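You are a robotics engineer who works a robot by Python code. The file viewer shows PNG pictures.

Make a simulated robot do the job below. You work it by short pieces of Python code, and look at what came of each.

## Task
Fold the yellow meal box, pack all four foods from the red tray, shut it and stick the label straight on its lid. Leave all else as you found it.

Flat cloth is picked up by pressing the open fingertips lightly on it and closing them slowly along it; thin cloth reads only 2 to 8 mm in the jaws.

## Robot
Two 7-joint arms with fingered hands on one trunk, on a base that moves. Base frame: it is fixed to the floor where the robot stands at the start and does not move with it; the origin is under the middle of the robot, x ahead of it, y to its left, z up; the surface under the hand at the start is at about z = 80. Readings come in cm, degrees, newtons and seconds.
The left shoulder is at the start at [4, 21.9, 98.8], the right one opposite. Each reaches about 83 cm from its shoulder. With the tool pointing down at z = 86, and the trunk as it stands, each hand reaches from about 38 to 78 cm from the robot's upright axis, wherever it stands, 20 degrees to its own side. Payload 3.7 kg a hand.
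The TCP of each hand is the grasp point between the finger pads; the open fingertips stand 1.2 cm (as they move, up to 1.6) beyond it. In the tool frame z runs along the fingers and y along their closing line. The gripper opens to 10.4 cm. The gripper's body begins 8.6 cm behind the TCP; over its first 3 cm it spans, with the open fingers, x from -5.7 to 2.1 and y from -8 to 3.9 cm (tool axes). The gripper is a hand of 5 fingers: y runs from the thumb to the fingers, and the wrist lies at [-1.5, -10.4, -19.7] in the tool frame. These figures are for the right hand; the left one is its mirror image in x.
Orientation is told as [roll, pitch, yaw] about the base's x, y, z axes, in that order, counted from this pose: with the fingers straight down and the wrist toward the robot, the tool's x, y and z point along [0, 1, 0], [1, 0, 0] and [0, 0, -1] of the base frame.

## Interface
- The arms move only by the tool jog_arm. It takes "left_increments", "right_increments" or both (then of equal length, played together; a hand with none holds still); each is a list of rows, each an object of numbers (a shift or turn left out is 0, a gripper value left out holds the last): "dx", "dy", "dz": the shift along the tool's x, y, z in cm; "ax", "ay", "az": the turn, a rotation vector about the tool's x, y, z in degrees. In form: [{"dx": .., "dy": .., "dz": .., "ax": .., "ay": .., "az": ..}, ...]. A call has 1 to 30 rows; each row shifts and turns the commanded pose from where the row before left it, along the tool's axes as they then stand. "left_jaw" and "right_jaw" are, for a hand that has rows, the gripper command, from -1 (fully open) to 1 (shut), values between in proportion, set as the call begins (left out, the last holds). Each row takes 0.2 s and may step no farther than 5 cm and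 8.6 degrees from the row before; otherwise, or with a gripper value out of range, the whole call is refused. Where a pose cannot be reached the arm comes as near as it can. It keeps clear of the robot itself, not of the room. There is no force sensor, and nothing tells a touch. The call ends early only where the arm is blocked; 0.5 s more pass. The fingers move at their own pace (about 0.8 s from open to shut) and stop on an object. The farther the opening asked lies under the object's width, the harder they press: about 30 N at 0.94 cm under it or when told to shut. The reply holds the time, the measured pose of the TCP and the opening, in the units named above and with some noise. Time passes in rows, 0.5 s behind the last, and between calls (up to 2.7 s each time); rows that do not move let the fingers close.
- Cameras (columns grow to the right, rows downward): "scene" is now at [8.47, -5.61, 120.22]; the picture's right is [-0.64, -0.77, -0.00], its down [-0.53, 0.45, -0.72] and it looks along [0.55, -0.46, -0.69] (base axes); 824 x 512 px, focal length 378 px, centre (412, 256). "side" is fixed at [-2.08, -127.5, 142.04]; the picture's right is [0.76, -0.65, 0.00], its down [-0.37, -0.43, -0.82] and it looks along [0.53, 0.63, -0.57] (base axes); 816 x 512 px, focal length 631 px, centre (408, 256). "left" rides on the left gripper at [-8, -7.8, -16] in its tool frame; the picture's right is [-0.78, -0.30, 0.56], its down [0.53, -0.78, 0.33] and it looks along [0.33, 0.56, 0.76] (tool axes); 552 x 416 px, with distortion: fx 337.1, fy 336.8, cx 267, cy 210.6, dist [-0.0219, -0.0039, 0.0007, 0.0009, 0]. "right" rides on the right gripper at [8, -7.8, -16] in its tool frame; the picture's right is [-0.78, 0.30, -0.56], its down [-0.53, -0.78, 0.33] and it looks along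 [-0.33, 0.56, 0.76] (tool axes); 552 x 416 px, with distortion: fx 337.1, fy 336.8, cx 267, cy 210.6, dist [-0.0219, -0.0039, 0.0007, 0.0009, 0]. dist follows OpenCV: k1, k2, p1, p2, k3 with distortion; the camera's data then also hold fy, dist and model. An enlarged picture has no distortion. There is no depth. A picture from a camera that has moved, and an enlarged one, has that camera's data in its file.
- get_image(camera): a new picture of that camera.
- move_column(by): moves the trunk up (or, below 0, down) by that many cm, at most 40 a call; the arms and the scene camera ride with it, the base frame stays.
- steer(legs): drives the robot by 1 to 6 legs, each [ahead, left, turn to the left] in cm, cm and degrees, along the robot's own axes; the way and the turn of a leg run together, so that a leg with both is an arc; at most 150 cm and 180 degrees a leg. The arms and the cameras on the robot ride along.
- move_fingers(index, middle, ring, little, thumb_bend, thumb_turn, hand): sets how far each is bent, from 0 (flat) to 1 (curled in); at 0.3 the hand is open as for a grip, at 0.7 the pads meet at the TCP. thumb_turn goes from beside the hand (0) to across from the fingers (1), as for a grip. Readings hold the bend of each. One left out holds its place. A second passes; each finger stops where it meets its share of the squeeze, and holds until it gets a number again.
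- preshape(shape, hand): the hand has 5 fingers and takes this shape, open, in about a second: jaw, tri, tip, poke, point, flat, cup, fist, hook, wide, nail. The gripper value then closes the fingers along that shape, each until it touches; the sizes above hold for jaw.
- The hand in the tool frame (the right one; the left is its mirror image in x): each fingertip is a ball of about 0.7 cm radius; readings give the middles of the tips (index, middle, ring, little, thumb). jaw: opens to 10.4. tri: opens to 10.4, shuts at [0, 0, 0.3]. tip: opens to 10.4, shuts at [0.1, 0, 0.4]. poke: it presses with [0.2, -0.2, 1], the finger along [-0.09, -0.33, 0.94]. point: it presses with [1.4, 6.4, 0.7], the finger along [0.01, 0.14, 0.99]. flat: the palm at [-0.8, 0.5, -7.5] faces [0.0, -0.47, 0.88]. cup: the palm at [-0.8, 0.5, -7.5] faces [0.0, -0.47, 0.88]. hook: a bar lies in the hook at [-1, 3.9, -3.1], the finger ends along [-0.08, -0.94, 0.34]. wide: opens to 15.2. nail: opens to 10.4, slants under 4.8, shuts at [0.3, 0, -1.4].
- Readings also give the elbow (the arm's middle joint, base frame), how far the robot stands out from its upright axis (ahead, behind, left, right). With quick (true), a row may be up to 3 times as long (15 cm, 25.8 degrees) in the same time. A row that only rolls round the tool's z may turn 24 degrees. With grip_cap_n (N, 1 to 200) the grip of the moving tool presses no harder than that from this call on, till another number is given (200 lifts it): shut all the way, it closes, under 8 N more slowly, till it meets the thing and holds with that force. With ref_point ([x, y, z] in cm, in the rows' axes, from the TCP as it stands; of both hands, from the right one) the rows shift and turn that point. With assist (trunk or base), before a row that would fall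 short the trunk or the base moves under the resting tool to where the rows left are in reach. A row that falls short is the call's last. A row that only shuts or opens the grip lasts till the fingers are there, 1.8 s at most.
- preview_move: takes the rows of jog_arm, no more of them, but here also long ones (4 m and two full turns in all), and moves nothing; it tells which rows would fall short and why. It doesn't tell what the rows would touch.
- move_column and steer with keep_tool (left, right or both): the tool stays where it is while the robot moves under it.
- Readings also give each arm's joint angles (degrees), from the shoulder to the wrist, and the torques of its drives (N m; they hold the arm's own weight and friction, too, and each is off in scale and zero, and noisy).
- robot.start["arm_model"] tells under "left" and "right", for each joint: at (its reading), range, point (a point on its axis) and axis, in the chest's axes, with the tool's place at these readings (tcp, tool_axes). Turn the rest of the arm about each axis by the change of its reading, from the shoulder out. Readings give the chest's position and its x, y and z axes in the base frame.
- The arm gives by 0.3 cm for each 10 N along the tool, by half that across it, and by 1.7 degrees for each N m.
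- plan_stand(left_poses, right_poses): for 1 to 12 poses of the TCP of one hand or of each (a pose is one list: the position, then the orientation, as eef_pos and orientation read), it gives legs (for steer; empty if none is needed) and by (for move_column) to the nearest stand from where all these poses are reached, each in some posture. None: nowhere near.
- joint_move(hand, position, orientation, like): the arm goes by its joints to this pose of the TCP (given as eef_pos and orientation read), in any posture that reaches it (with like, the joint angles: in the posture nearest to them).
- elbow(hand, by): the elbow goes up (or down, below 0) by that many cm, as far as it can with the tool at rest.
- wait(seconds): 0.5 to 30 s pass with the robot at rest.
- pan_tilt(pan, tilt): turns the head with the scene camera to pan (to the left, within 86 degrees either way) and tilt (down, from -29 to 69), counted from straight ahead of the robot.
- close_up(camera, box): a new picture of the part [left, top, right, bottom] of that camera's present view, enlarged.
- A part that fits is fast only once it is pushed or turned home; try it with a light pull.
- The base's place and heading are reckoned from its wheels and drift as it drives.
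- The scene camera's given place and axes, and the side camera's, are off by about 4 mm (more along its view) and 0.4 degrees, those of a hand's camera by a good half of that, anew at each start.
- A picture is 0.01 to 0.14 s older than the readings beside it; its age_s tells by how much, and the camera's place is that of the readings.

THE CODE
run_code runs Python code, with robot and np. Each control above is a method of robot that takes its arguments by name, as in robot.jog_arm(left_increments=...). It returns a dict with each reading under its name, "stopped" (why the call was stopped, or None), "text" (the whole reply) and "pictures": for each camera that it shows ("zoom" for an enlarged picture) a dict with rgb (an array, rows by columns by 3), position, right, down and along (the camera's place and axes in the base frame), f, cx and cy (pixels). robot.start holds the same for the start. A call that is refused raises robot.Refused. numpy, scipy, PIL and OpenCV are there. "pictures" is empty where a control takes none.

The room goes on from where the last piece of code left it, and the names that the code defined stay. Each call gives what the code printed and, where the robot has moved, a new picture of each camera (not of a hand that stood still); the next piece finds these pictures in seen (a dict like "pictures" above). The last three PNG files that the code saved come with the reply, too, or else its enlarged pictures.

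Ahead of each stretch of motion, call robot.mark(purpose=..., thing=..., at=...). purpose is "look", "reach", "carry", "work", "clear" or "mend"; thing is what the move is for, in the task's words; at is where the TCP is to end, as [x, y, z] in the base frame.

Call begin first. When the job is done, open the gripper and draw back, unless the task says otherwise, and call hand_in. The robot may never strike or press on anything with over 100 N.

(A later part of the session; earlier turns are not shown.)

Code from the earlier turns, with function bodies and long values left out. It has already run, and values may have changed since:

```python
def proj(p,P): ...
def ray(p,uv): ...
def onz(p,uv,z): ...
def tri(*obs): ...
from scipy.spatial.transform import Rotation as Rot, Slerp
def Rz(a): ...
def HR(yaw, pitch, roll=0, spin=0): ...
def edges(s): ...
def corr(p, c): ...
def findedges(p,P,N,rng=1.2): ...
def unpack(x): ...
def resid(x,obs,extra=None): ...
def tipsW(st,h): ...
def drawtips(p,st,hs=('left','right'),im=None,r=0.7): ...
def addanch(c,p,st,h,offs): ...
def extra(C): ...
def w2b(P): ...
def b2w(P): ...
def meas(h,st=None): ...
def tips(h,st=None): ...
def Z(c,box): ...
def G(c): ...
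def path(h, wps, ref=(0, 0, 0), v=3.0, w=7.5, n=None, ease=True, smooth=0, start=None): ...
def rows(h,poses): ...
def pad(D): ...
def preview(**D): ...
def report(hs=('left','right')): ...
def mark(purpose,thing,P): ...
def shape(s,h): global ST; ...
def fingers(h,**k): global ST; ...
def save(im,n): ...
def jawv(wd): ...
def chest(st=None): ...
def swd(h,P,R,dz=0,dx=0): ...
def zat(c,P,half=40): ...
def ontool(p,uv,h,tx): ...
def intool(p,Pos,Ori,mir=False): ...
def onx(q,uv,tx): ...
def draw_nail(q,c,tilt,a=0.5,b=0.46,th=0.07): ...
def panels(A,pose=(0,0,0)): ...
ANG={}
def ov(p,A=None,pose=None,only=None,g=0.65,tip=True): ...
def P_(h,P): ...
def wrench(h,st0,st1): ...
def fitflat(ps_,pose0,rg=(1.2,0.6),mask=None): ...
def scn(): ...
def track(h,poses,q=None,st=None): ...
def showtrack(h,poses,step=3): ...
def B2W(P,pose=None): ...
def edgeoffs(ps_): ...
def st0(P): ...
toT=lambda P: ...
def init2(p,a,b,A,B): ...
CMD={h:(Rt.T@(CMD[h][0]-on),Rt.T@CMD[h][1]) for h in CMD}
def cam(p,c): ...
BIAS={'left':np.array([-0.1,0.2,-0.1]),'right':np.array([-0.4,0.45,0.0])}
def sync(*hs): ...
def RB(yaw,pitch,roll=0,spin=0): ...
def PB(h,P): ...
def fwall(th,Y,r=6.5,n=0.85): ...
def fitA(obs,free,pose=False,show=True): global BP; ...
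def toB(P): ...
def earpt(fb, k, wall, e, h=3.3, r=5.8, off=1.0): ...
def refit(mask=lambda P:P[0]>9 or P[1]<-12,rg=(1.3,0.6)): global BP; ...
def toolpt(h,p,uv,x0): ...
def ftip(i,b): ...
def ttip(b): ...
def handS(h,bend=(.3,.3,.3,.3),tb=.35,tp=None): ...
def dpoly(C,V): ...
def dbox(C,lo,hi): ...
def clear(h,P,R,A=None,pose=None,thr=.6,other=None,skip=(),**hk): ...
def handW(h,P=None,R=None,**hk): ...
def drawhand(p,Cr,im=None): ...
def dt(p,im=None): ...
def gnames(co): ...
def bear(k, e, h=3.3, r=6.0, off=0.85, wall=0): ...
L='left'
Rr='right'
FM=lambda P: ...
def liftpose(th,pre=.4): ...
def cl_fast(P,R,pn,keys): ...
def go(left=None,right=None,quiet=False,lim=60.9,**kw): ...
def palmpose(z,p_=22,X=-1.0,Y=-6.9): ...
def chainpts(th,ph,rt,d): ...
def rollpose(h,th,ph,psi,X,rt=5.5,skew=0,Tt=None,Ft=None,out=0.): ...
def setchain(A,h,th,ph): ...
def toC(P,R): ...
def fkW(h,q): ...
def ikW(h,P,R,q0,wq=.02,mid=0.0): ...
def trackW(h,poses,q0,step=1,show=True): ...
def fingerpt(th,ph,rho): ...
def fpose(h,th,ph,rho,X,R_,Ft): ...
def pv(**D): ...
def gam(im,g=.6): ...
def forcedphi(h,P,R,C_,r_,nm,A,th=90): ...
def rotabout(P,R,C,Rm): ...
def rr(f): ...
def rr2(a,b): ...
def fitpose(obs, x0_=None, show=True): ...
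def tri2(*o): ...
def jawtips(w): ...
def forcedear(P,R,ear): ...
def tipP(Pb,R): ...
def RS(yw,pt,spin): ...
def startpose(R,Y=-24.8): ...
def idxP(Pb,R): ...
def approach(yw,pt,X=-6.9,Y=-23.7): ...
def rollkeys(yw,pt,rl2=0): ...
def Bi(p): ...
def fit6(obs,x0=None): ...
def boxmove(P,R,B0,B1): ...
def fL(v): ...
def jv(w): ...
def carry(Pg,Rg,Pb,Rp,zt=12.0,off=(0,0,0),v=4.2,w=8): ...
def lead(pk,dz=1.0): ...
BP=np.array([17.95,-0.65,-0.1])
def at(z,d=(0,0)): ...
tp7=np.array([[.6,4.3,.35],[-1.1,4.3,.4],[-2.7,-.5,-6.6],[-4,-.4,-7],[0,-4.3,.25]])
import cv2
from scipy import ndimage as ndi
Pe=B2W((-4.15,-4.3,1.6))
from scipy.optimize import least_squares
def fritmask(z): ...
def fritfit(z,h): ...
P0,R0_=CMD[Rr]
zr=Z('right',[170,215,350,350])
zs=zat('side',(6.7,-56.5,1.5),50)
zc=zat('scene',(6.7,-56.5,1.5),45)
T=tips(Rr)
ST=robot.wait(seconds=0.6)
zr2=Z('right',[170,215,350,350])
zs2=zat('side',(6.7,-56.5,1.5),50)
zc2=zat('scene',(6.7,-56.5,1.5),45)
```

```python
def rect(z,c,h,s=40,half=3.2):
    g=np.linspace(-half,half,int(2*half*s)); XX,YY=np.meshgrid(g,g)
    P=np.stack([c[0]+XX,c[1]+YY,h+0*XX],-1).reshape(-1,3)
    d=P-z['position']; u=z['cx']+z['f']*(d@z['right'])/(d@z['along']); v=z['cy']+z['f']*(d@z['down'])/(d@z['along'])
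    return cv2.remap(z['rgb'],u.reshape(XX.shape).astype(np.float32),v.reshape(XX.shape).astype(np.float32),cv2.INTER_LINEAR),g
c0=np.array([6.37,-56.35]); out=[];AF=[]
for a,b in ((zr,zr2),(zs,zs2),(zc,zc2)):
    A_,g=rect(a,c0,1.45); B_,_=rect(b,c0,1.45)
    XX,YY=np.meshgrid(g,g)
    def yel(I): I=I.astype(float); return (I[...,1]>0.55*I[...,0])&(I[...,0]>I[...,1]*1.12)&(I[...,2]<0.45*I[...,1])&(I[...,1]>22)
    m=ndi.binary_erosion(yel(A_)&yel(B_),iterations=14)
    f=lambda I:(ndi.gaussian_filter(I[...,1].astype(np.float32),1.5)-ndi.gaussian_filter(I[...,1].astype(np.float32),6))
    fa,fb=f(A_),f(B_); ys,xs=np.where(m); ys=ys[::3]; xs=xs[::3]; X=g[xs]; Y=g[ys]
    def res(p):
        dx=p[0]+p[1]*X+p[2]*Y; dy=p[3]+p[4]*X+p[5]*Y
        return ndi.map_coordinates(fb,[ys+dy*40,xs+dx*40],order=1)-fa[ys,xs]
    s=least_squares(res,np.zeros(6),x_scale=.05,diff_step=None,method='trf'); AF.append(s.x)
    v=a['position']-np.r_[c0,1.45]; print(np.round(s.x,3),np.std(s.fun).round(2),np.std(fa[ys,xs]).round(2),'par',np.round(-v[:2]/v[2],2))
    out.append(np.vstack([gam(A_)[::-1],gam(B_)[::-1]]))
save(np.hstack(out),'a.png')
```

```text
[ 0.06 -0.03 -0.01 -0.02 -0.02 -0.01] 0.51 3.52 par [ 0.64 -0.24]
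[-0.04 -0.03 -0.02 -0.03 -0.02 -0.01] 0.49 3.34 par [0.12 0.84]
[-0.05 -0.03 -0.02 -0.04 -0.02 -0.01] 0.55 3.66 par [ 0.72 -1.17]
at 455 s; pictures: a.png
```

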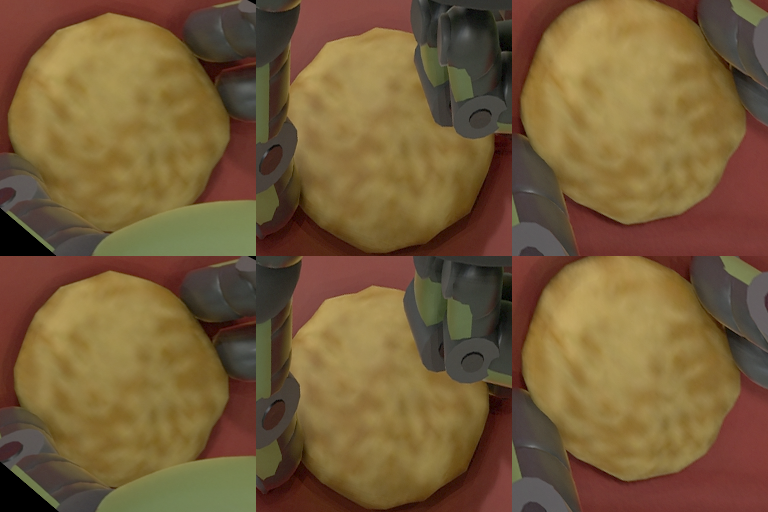

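```python
P0,R0_=CMD[Rr]
mark('carry','fritter',Pe)
go(right=[(P0+[0,0,dz],R0_) for dz in (0.25,0.55,1.1,1.8,2.4)],right_jaw=1,grip_cap_n=2.5)
print(ST['right_bend'],ST['right_fingertips'])
zr3=Z('right',[170,215,350,350]); zs3=zat('side',(6.7,-56.5,2.5),50); zc3=zat('scene',(6.7,-56.5,2.5),45)
save(gam(zr3['rgb']),'a.png'); save(gam(zs3['rgb']),'b.png'); save(gam(zc3['rgb']),'c.png')
```

```text
right tcp [  6.57 -56.39   3.46] err [-0.13 -0.11 -0.11] [-0.  -0.1  0.1] w 4.36 q [72.7, 82.3, -78.2, 68.8, 118.7, -58.9, -53.0] elb [-29. -53.  26.]
    tips [[8.64, -54.25, 2.97], [9.45, -55.92, 3.16], [7.24, -58.83, 9.6], [7.67, -59.93, 10.06], [3.74, -57.9, 3.12]] tq [13.0, 3.71, 5.62, 0.08, 0.31, 0.42, 0.02]
[0.54, 0.54, 0.99, 1.0, 0.52, 1.0] [[0.91, 2.83, 0.49], [-0.94, 2.76, 0.31], [-2.48, -0.55, -6.14], [-3.65, -0.69, -6.59], [0.0, -3.21, 0.33]]
at 456 s; pictures: scene, right, side, a.png, b.png, c.png
```

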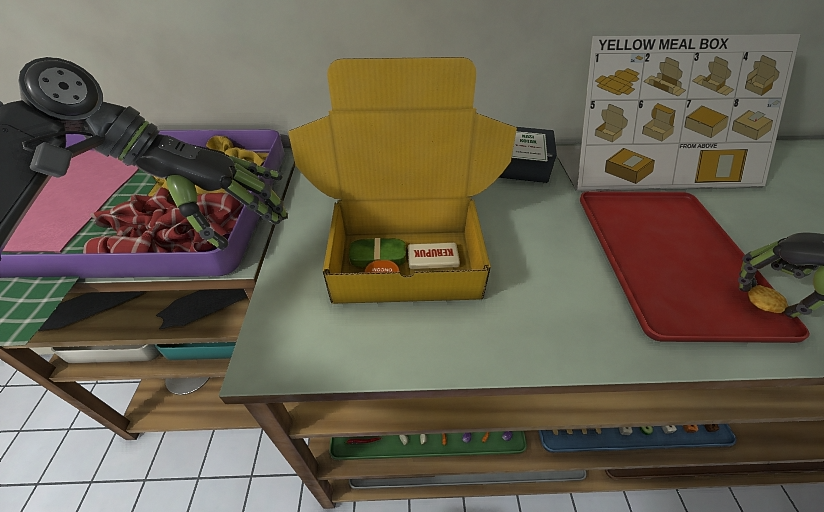

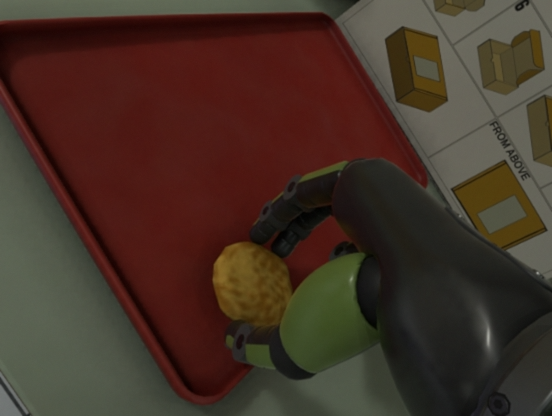

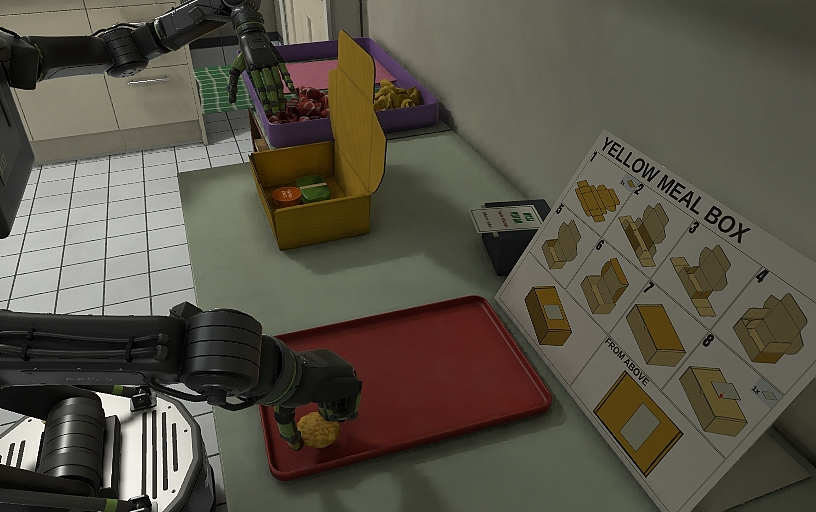

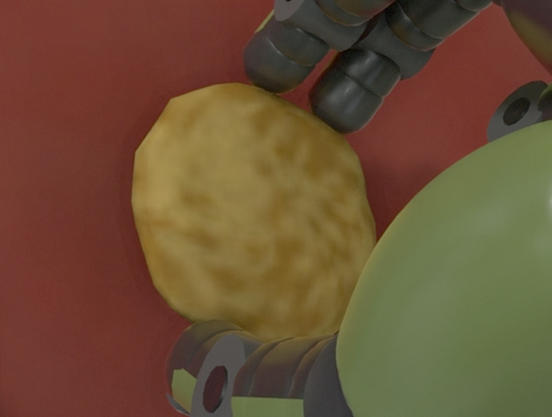

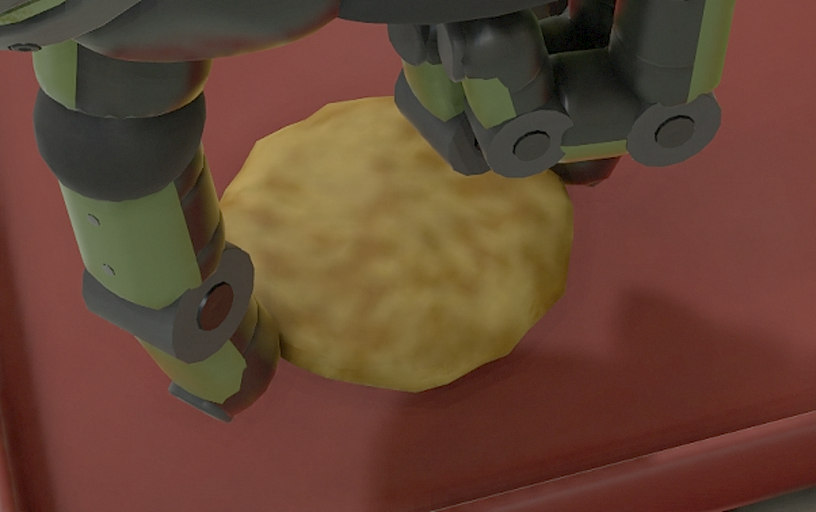

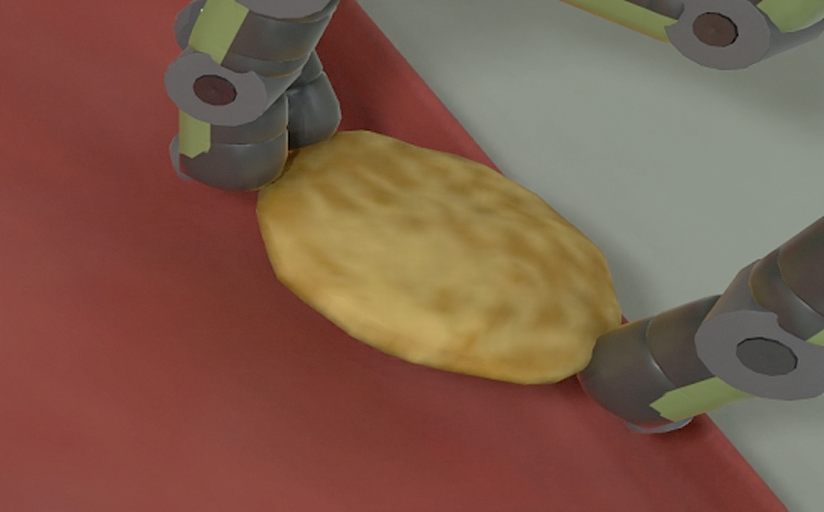

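```python
BIAS[Rr]=np.array([0.05,0.12,0.1])
P0,R0_=CMD[Rr]
Pe=B2W((-4.2,-4.0,1.5)); Re=RB(78,0)
wps=[(P0+[0.5,5,3.0],HR(30,0)),(np.array([8.6,-36,9.6]),HR(42,0)),(np.array([11.8,-18,11.2]),HR(62,0)),(PB(Rr,(-4.0,-5.5,11.2)),RB(77,0)),(PB(Rr,(-4.15,-4.0,7.5)),Re),(P_(Rr,Pe),Re)]
pk=path(Rr,wps,v=3.5,w=7,smooth=1)
tpf=np.array(ST['right_fingertips'])
print(len(pk),pv(right=pk))
bad=False
for i,(P,R) in enumerate(pk):
    c=clear(Rr,P+BIAS[Rr],R,tp=tpf,thr=.5,skip=('base','table','tray'),other=handW(L))
    C=P+BIAS[Rr]+np.array([[2.8*np.cos(a),2.8*np.sin(a),-0.7] for a in np.linspace(0,6.28,16)])
    d=min(dpoly(C,v).min() for k,v in panels(ANG,BP).items() if k!='base')-.55
    print(i,np.round(toB(P),1),c,round(d,2))
```

```text
19 19 every row is in reach
0 [-11.  -53.8   4.7] {} 38.26
1 [-10.7 -51.2   6. ] {} 35.58
2 [-10.4 -48.    7. ] {} 32.31
3 [-10.1 -44.6   7.8] {} 28.94
4 [ -9.8 -41.3   8.4] {} 25.57
5 [ -9.5 -37.9   9.1] {} 22.21
6 [ -9.1 -34.6   9.6] {} 18.85
7 [ -8.6 -31.2  10. ] {} 15.5
8 [ -8.  -27.8  10.3] {} 12.17
9 [ -7.4 -24.5  10.6] {} 8.91
10 [ -6.8 -21.1  10.9] {} 5.78
11 [ -6.2 -17.7  11.1] {} 3.08
12 [ -5.6 -14.4  11.2] {} 2.03
13 [ -5.  -11.   11.1] {} 2.01
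14 [-4.5 -7.8 10.8] {} 2.04
15 [-4.2 -5.5  9.3] {} 1.28
16 [-4.2 -4.4  6.5] {} 0.98
17 [-4.2 -4.1  3.5] {} 0.76
18 [-4.2 -4.1  1.4] {} 0.61
at 456 s; pictures: scene, side
```

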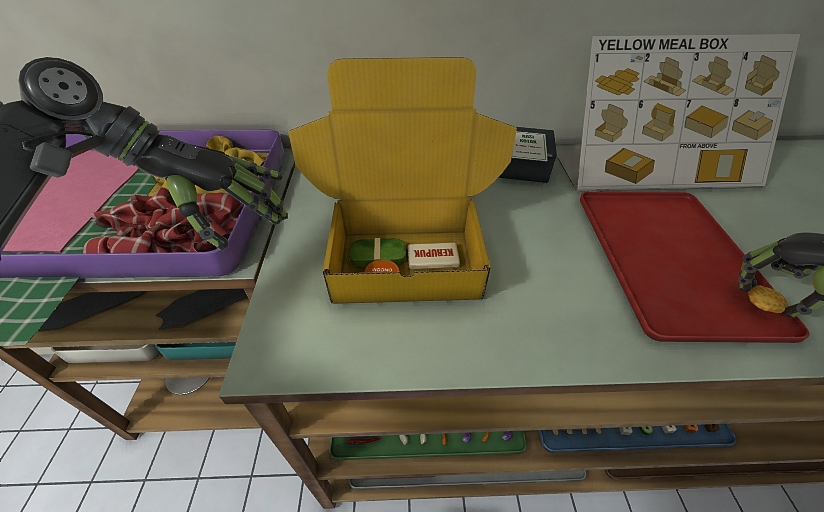

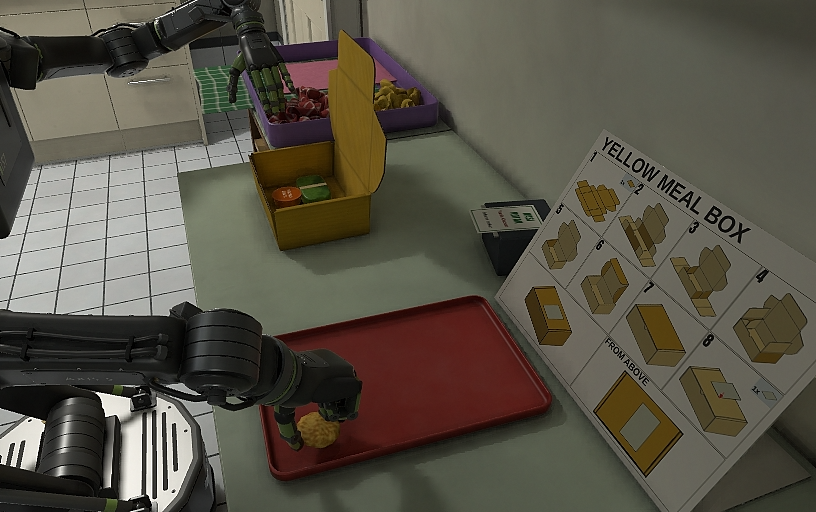

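```python
go(right=pk)
print(toB(meas(Rr)[0]))
z2=zat('right',B2W((-4.2,-4.2,1.0)),90); z3=zat('left',B2W((-3.8,-4.2,1.0)),70)
save(gam(z2['rgb']),'a.png'); save(gam(z3['rgb']),'b.png')
```

```text
right tcp [13.63 -4.78  1.56] err [-0.06 -0.02  0.16] [ 0.1 -0.2  0. ] w 0.41 q [77.1, 30.5, -82.2, 83.7, 97.5, -57.3, -32.7] elb [ -8. -37.  22.]
    tips [[12.89, -3.87, 1.17], [14.75, -3.91, 1.21], [15.92, -6.02, 7.23], [16.93, -6.31, 7.79], [13.37, -5.86, 1.23]] tq [24.65, -0.94, 5.61, 1.24, 0.2, 0.6, -0.07]
[-4.31 -4.14  1.56]
at 460 s; pictures: scene, right, side, a.png, b.png
```

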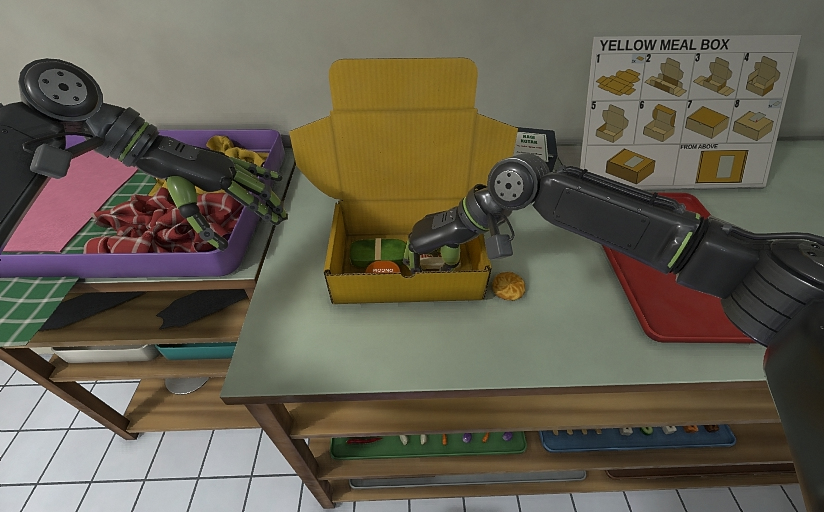

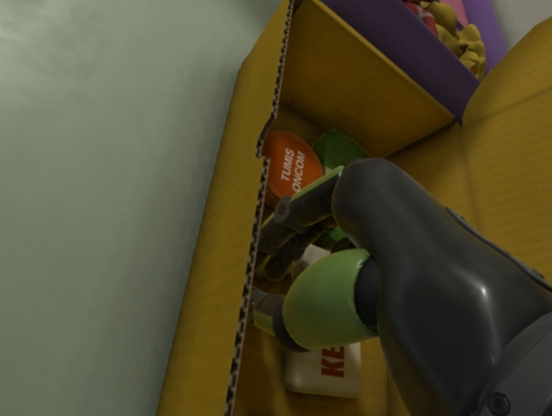

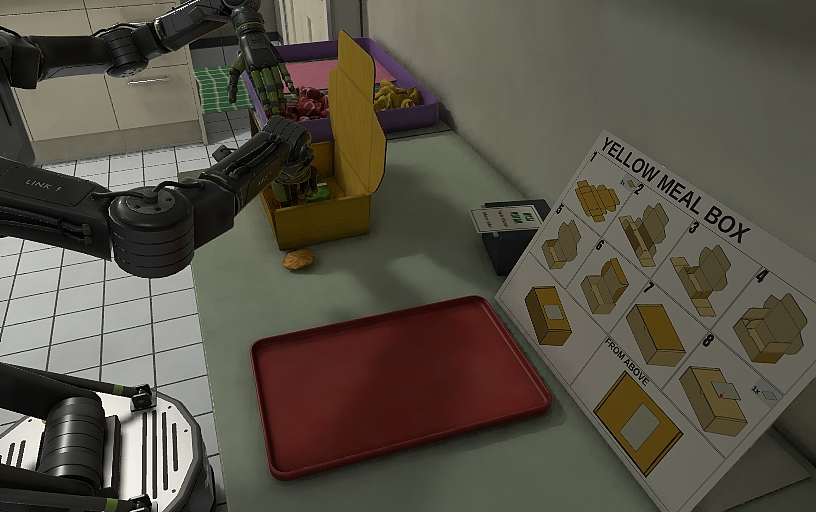

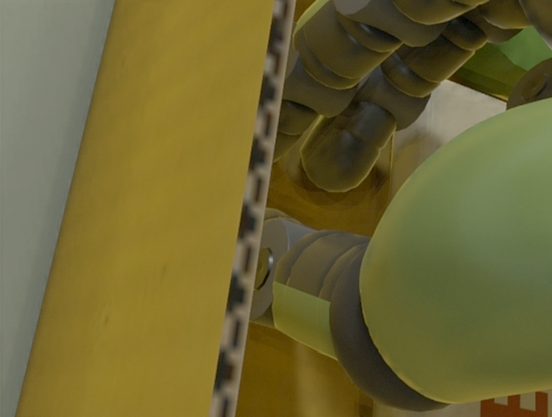

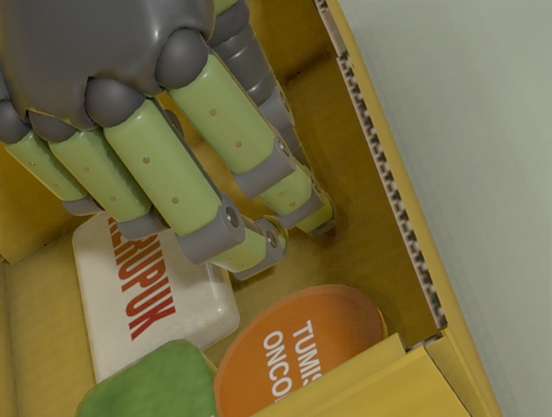

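```python
ps_=G('side'); pc_=G('scene')
P,res=tri((ps_,(298,260)),(pc_,(508,285))); print(P,res)
zs4=zat('side',P,30); zc4=zat('scene',P,34)
save(gam(zs4['rgb']),'a.png'); save(gam(zc4['rgb']),'b.png')
```

```text
[ 12.35 -17.53   0.65] [0.15, 0.15]
at 460 s; pictures: a.png, b.png
```

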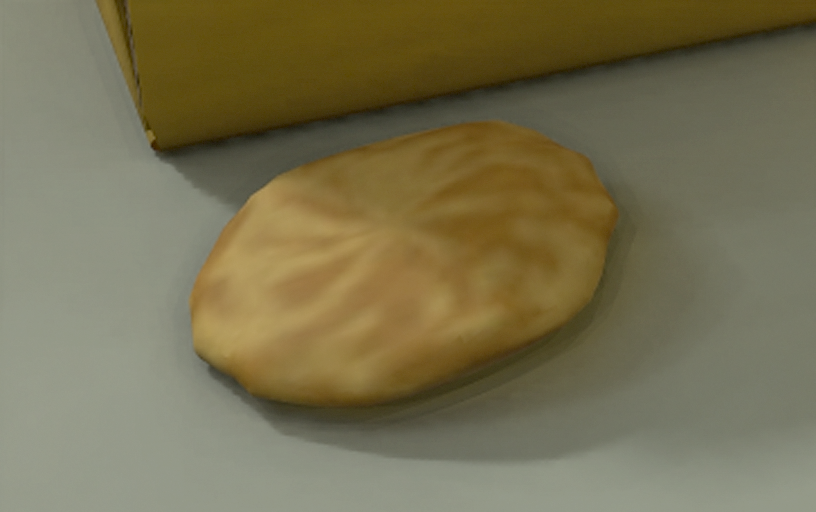

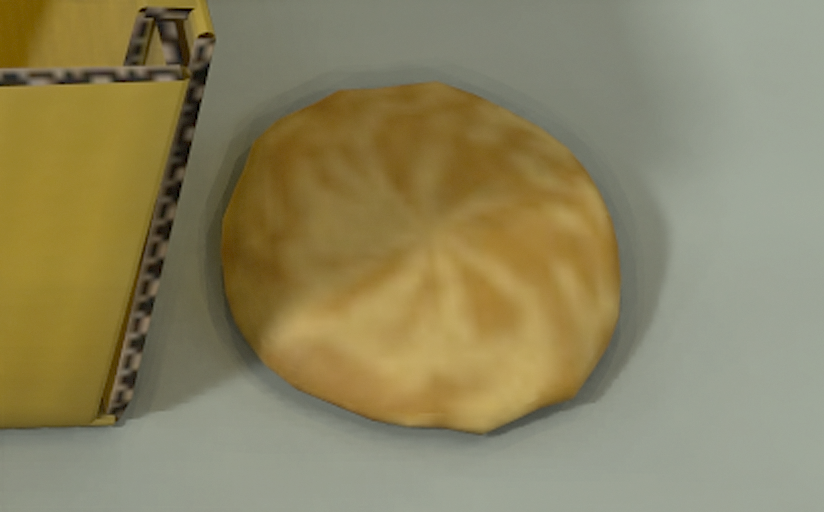

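```python
print('pole',tri((zs4,(388,222)),(zc4,(430,236))))
print('box corner',onz(zs4,(157,150),0),onz(zc4,(118,424),0), B2W((-8.3,-12.3,0)))
def sil(z):
    im=z['rgb'].astype(float)
    m=(im[...,0]>im[...,1]*1.15)&(im[...,2]<0.62*im[...,1])&(im[...,2]>0.08*im[...,1])
    m=ndi.binary_opening(m,iterations=3); lab,n=ndi.label(m); H,W=m.shape; k=lab[H//2,W//2]; m=ndi.binary_fill_holes(lab==k)
    cs,_=cv2.findContours(m.astype(np.uint8),cv2.RETR_EXTERNAL,cv2.CHAIN_APPROX_NONE); return cs[0][:,0]
S_=[(z,sil(z)) for z in (zs4,zc4)]
def support(z,c,n=36):
    out=[]
    for a in np.linspace(0,2*np.pi,n,endpoint=False):
        d=np.array([np.cos(a),np.sin(a)]); i=np.argmax(c@d); u=c[i].astype(float); t=np.array([-d[1],d[0]])
        r1=ray(z,u); r2=ray(z,u+t*20); r1=r1[1] if isinstance(r1,tuple) else r1; r2=r2[1] if isinstance(r2,tuple) else r2
        nn=np.cross(r1,r2); nn/=np.linalg.norm(nn); r3=ray(z,u+d*20); r3=r3[1] if isinstance(r3,tuple) else r3
        if nn@r3<0: nn=-nn
        out.append((nn,nn@z['position']))
    return out
SU=[support(z,c) for z,c in S_]
def res(x):
    R=Rot.from_rotvec([x[6],x[7],0]).as_matrix()@Rz(x[8]); M=R@np.diag(x[3:6])
    return np.array([n@x[:3]+np.linalg.norm(M.T@n)-d for su in SU for n,d in su])
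for t0 in (0,45,90,135):
    s=least_squares(res,[12.35,-17.5,.7,2.8,2.4,.6,0,0,t0]); print(np.round(s.x,2),np.degrees(s.x[6:8]).round(1),np.std(s.fun).round(3))
ims=[]
for z,c in S_:
    o=gam(z['rgb']).copy()
    for u in c: o[u[1],u[0]]=(0,255,0)
    ims.append(o)
save(np.hstack(ims),'a.png')
```

```text
pole (array([ 12.19, -17.58,   1.28]), [0.03, 0.03])
box corner [ 10.03 -12.96  -0.  ] [ 10.04 -13.1   -0.  ] [  9.63 -12.94   0.  ]
[ 12.34 -17.62   0.64   2.89   2.71  -0.     0.04  -0.21 -54.89] [  2.5 -12.2] 0.044
[ 12.34 -17.62   0.64   2.71   2.89   0.     0.04  -0.21  35.11] [  2.5 -12.2] 0.044
[ 12.34 -17.62   0.64   2.71   2.89  -0.     0.04  -0.21  35.11] [  2.5 -12.2] 0.044
[ 12.34 -17.62   0.64   2.89   2.71  -0.     0.04  -0.21 125.11] [  2.5 -12.2] 0.044
at 460 s; pictures: a.png
```

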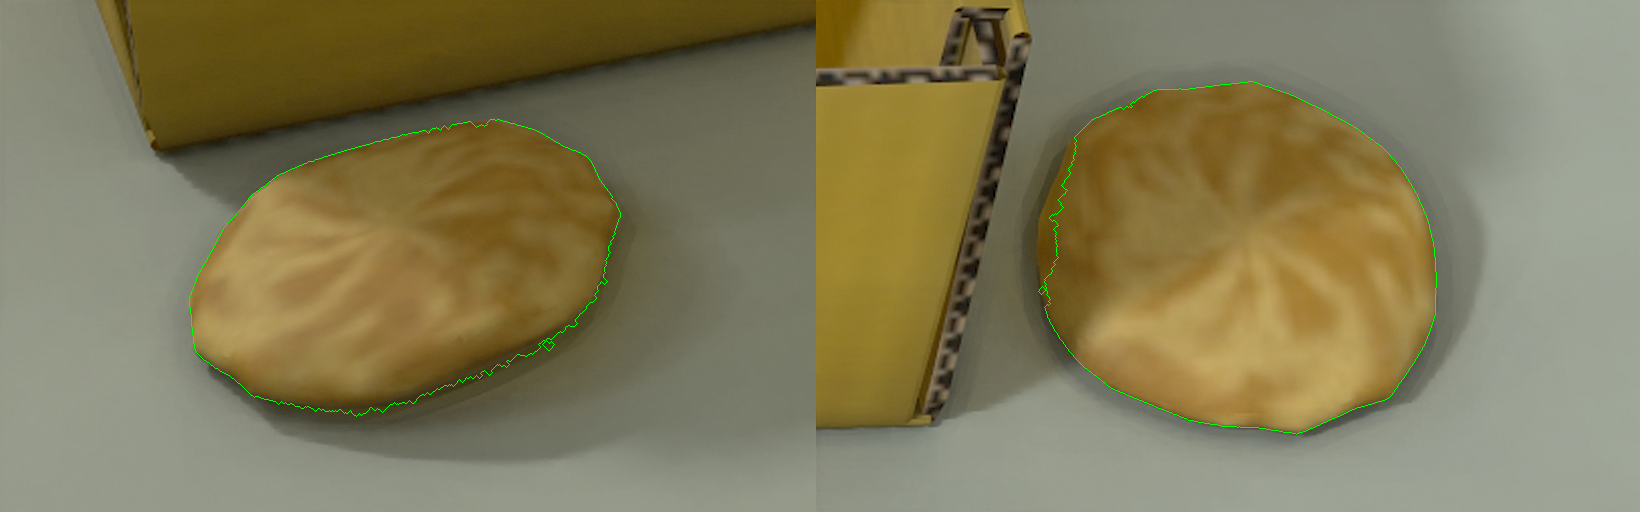

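```python
va=[(497,121),(540,131),(590,159),(620,213),(598,292),(548,340),(370,405),(300,405),(250,393),(197,350),(191,302),(225,225),(255,192),(280,175),(330,157)]
vb=[(435,83),(335,91),(290,112),(255,142),(222,225),(228,305),(262,358),(300,390),(385,422),(487,433),(575,398),(619,315),(619,255),(603,198),(570,148)]
for a in va:
    o=[]
    for b in vb:
        P,r=tri((zs4,a),(zc4,b))
        if r[0]<.07 and -0.1<P[2]<1.4: o.append((b,P.round(2).tolist(),r[0]))
    print(a,o)
A_,g=rect(zs4,(12.3,-17.6),.65,s=70,half=3.6); B_,_=rect(zc4,(12.3,-17.6),.65,s=70,half=3.6)
save(np.hstack([gam(A_)[::-1],gam(B_)[::-1],gam((A_//2+B_//2))[::-1]]),'a.png')
```

```text
(497, 121) [((255, 142), [14.06, -15.54, 1.13], 0.0)]
(540, 131) [((290, 112), [14.51, -16.11, 1.23], 0.01)]
(590, 159) [((335, 91), [14.97, -16.85, 1.14], 0.0), ((290, 112), [15.03, -16.27, 0.72], 0.05)]
(620, 213) [((435, 83), [15.02, -18.28, 1.21], 0.01)]
(598, 292) []
(548, 340) []
(370, 405) [((619, 315), [11.35, -20.18, 0.44], 0.01)]
(300, 405) []
(250, 393) [((575, 398), [10.02, -19.28, 0.35], 0.0)]
(197, 350) [((487, 433), [9.58, -17.99, 0.23], 0.02), ((575, 398), [9.49, -19.03, 0.99], 0.03)]
(191, 302) [((385, 422), [9.8, -16.69, 0.13], 0.05)]
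(225, 225) []
(255, 192) []
(280, 175) []
(330, 157) []
at 460 s; pictures: a.png
```

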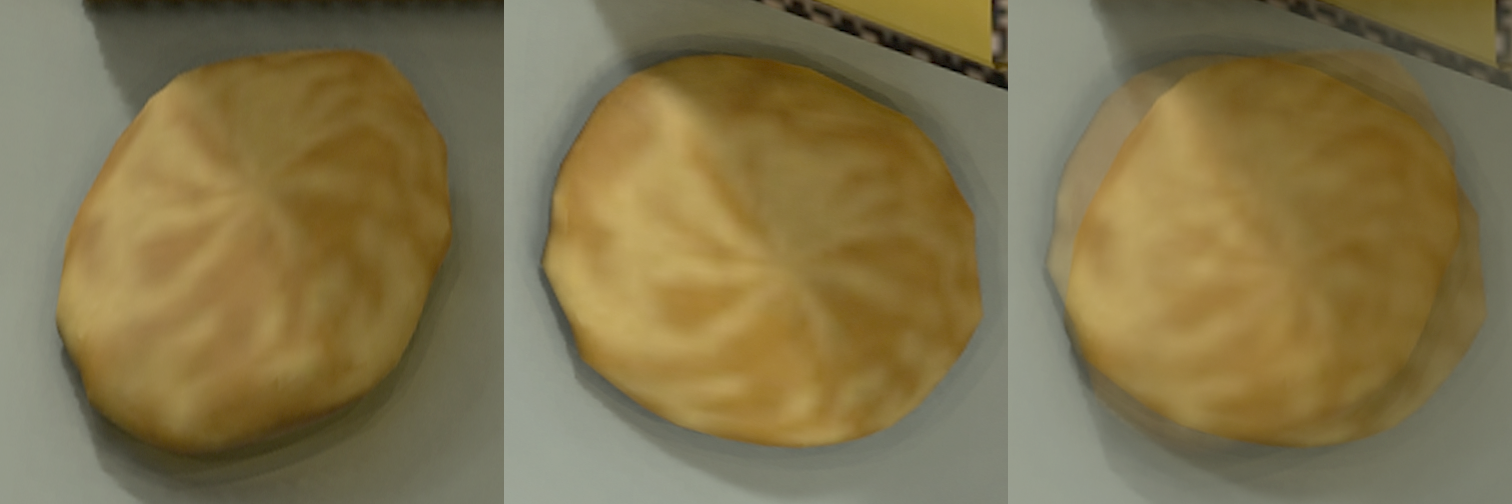

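```python
P0,R0_=CMD[Rr]
F=np.array([12.34,-17.62,0]); Rf=HR(10,0)
wps=[(P0+[0,0,5.5],R0_),(P0+[0,-2.0,9.6],RB(68,0)),(P_(Rr,(12.9,-13.5,11.2)),HR(32,0)),(P_(Rr,F+[0,0,9.6]),HR(13,0)),(P_(Rr,F+[0,0,5.0]),Rf)]
pf=path(Rr,wps,v=3.8,w=8,smooth=1)
print(len(pf),pv(right=pf))
tpc_=np.array(ST['right_fingertips'])
for i,(P,R) in enumerate(pf): 
    t=min(1,(i+1)*.2/.55)
    print(i,np.round(toB(P),1),clear(Rr,P+BIAS[Rr],R,tp=tpc_*(1-t)+tp7*t,thr=.7,skip=('base',),other=handW(L)))
showtrack(Rr,pf,3)
```

```text
12 12 every row is in reach
0 [-4.2 -4.1  3.7] {}
1 [-4.2 -4.5  6.8] {}
2 [-4.3 -5.7  9.6] {}
3 [-4.4 -7.2 10.8] {}
4 [-4.6 -8.7 11. ] {}
5 [ -4.7 -10.2  11.1] {}
6 [ -4.9 -11.7  11.1] {}
7 [ -5.1 -13.3  10.9] {}
8 [ -5.3 -15.   10.3] {}
9 [ -5.5 -16.3   9.1] {}
10 [ -5.6 -17.    7. ] {}
11 [ -5.6 -17.1   4.9] {}
0 [ 79.  31. -81.  84.  99. -59. -32.] elb [ -7. -37.  23.] wr [ 13. -15.  23.] e 0.0 swd 48.1
3 [ 87.  38. -81.  94.  94. -60. -10.] elb [ -9. -40.  27.] wr [ 10. -18.  31.] e 0.0 swd 44.7
6 [ 90.  46. -85. 105.  79. -60.  22.] elb [-12. -43.  28.] wr [  6. -20.  31.] e 0.0 swd 40.4
9 [ 90.  51. -88. 113.  63. -66.  50.] elb [-14. -45.  28.] wr [  3. -21.  29.] e 0.0 swd 37.3
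11 [ 85.  51. -91. 113.  55. -65.  58.] elb [-14. -45.  26.] wr [  2. -21.  25.] e 0.0 swd 37.0
at 460 s; pictures: scene, side
```

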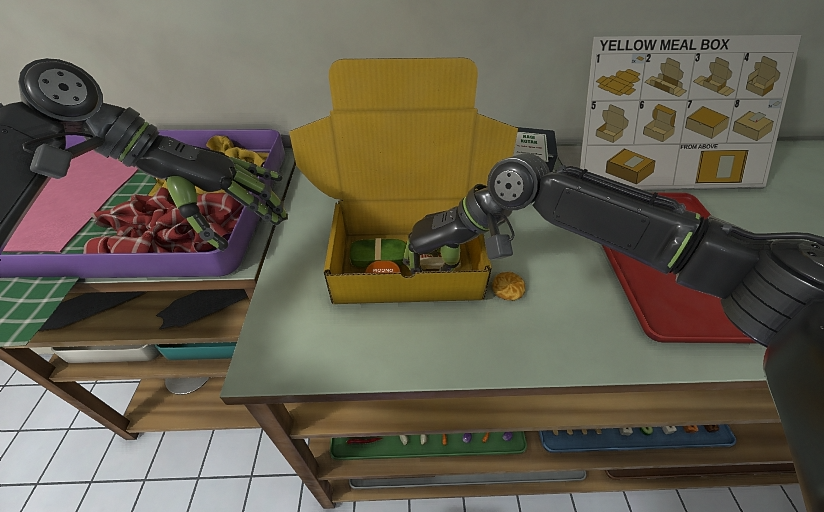

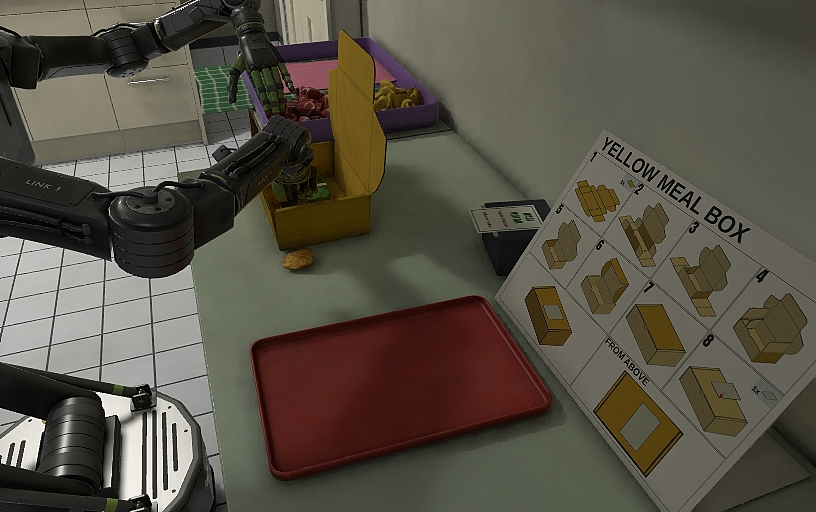

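```python
ST=robot.wait(seconds=1.3)
Pz=np.array([12.35,-17.53,0.65])
zs5=zat('side',Pz,30); zc5=zat('scene',Pz,34)
A_,g=rect(zs5,(12.3,-17.6),.65,s=70,half=3.6); B_,_=rect(zc5,(12.3,-17.6),.65,s=70,half=3.6)
save(np.hstack([gam(A_)[::-1],gam(B_)[::-1],gam((A_//2+B_//2))[::-1]]),'a.png')
```

```text
at 462 s; pictures: scene, right, side, a.png
```

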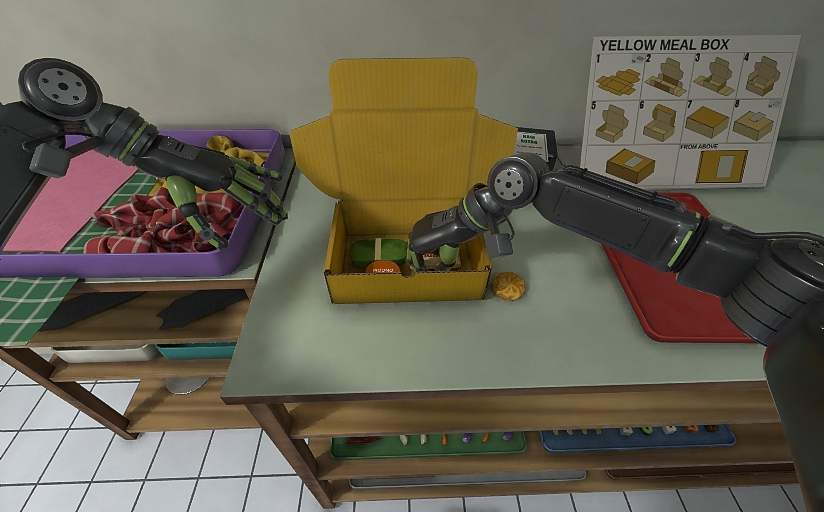

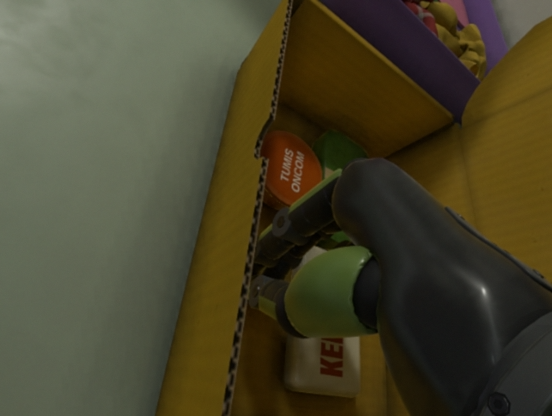

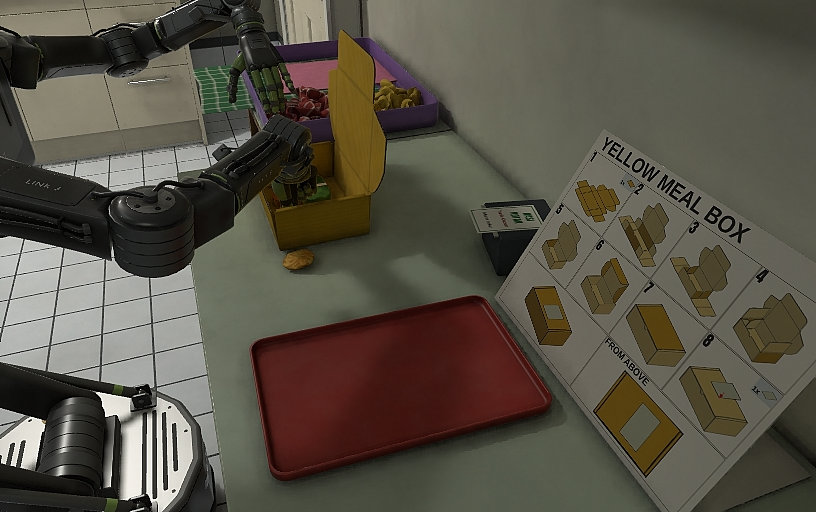

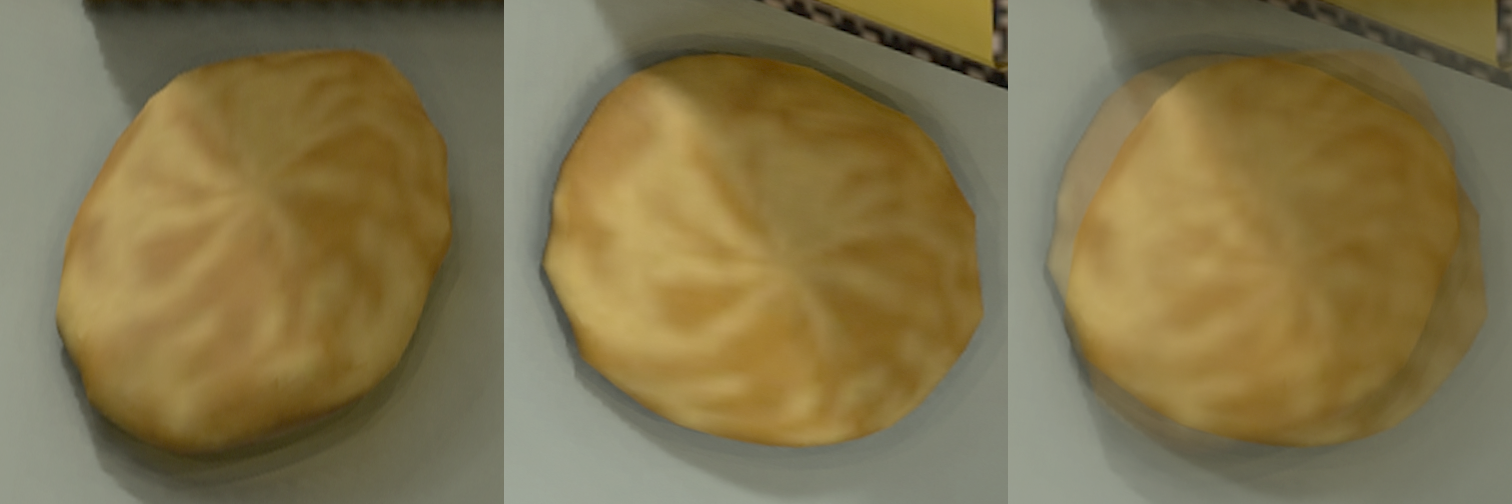

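```python
report([Rr]); tpc_=np.array(ST['right_fingertips']); print(tpc_)
P0,R0_=CMD[Rr]
Rf=HR(8,0); Pk=F+[0.15,-2.0,1.45]-Rf@tpc_[0]; print(Pk)
wps=[(P0+[0,0,5.5],R0_),(P0+[0,-2.0,9.2],RB(68,0)),(P_(Rr,(12.9,-14.5,10.8)),HR(32,0)),(P_(Rr,Pk+[0,0.8,7.0]),HR(13,0)),(P_(Rr,Pk+[0,0,1.2]),Rf)]
pf=path(Rr,wps,v=3.8,w=8,smooth=1)+[(P_(Rr,Pk+[0,0,.5]),Rf),(P_(Rr,Pk),Rf)]
print(len(pf),pv(right=pf))
for i,(P,R) in enumerate(pf): 
    c=clear(Rr,P+BIAS[Rr],R,tp=tpc_,thr=.6,skip=('base',),other=handW(L))
    if c: print(i,np.round(toB(P),1),c)
mark('mend','fritter',Pk)
go(right=pf)
zs5=zat('side',Pz,30); zc5=zat('scene',Pz,34); zr5=zat('right',Pz,80)
save(np.hstack([gam(zs5['rgb']),gam(zc5['rgb'])]),'a.png'); save(gam(zr5['rgb']),'b.png')
```

```text
right tcp [13.69 -4.73  1.55] err [-0.01  0.04  0.15] [ 0.1 -0.1  0. ] w 0.01 q [77.2, 30.5, -82.1, 83.5, 97.7, -57.5, -32.7] elb [ -8. -37.  22.]
    tips [[12.9, -4.15, 1.15], [14.68, -4.33, 1.14], [16.01, -5.8, 7.63], [17.13, -6.34, 8.2], [13.56, -5.21, 1.26]] tq [23.68, 0.01, 5.78, 1.59, 0.13, 0.66, -0.01]
[[ 0.89  0.4   0.4 ]
 [-0.89  0.6   0.41]
 [-2.51 -0.55 -6.08]
 [-3.72 -0.84 -6.64]
 [ 0.02 -0.5   0.29]]
[ 12.22 -20.56   1.85]
15 15 every row is in reach
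right tcp [ 12.09 -20.51   2.18] err [-0.08  0.17  0.43] [ 0.3 -0.1  0.2] w 0.01 q [80.4, 55.1, -89.7, 113.1, 51.3, -62.1, 57.7] elb [-16. -47.  25.]
    tips [[12.27, -19.6, 1.77], [12.81, -21.3, 1.77], [11.9, -23.1, 8.25], [11.78, -24.34, 8.8], [11.59, -20.56, 1.89]] tq [15.83, -0.18, 4.54, 0.63, -0.71, 0.23, -0.03]
at 465 s; pictures: scene, right, side, a.png, b.png
```

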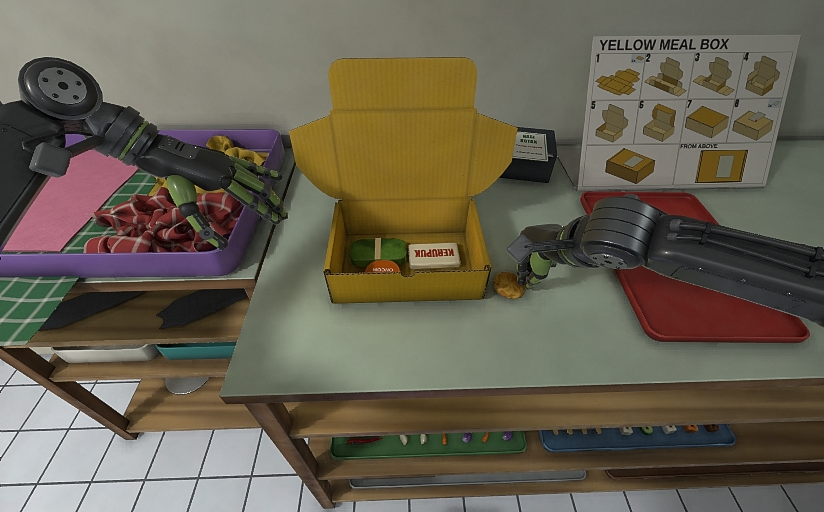

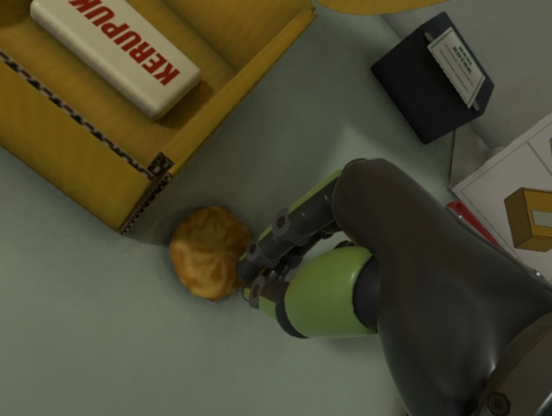

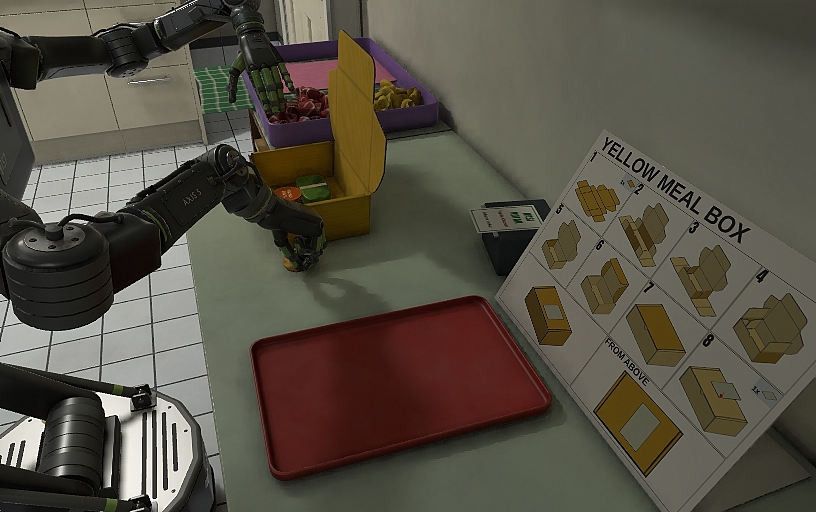

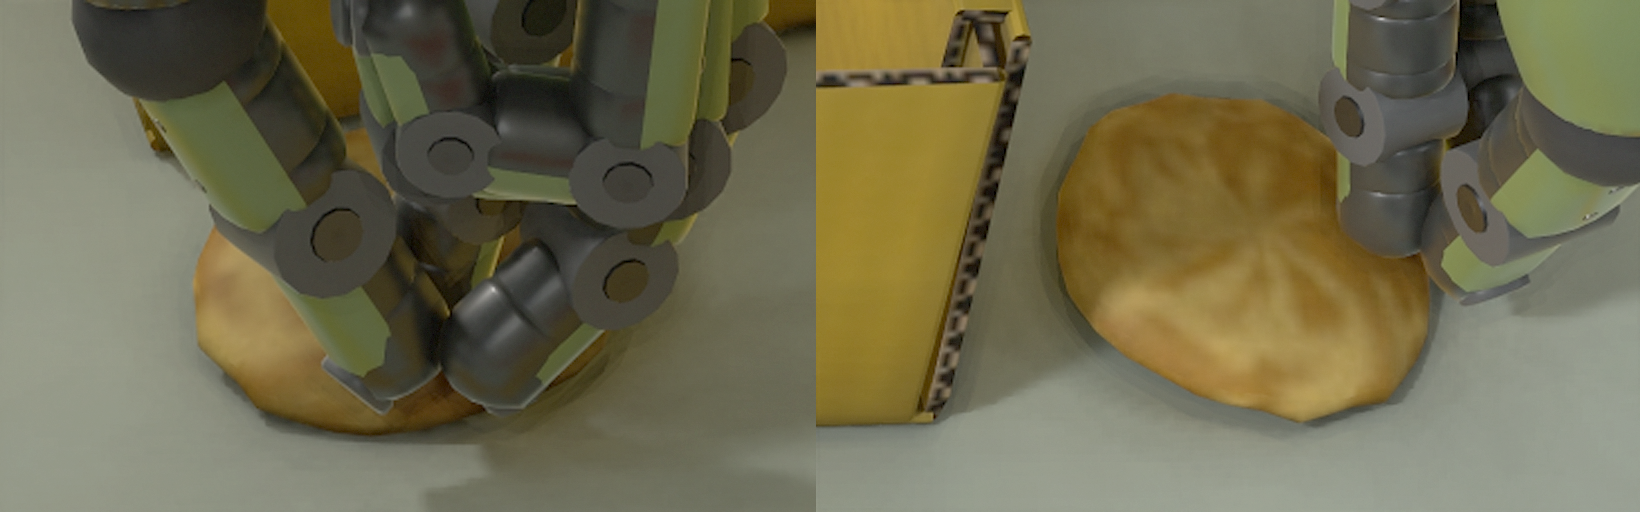

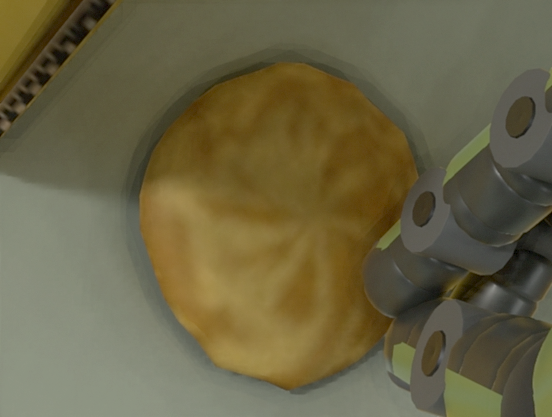

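```python
P0,R0_=CMD[Rr]
Ph=F+[0,-0.1,3.7]
mark('mend','fritter',Ph)
ps=[(P0+[0,0,1.2],Rf),(P0+[0,0.6,2.0],Rf),(P_(Rr,Ph+[0,-1.0,.2]),Rf),(P_(Rr,Ph),Rf)]
go(right=ps[:1],quiet=True)
go(right=ps[1:],right_jaw=jv(6.9),grip_cap_n=20)
zs5=zat('side',Pz,30); zc5=zat('scene',Pz,34); zr5=zat('right',Pz,70)
save(np.hstack([gam(zs5['rgb']),gam(zc5['rgb'])]),'a.png'); save(gam(zr5['rgb']),'b.png')
I=[gam(rect(z,(12.3,-17.6),.7,s=70,half=3.6)[0])[::-1] for z in (zs5,zc5,zr5)]
save(np.hstack(I),'c.png')
```

```text
right tcp [ 12.14 -17.99   3.62] err [-0.15 -0.15  0.02] [0.2 0.  0. ] w 7.02 q [83.5, 51.3, -90.1, 113.9, 52.4, -66.0, 60.8] elb [-14. -46.  25.]
    tips [[16.13, -16.51, 3.26], [16.31, -18.31, 3.23], [11.85, -20.55, 9.23], [11.87, -21.68, 9.76], [7.93, -18.55, 3.31]] tq [18.55, 0.37, 5.64, 0.76, -0.81, 0.5, -0.03]
at 467 s; pictures: scene, right, side, a.png, b.png, c.png
```

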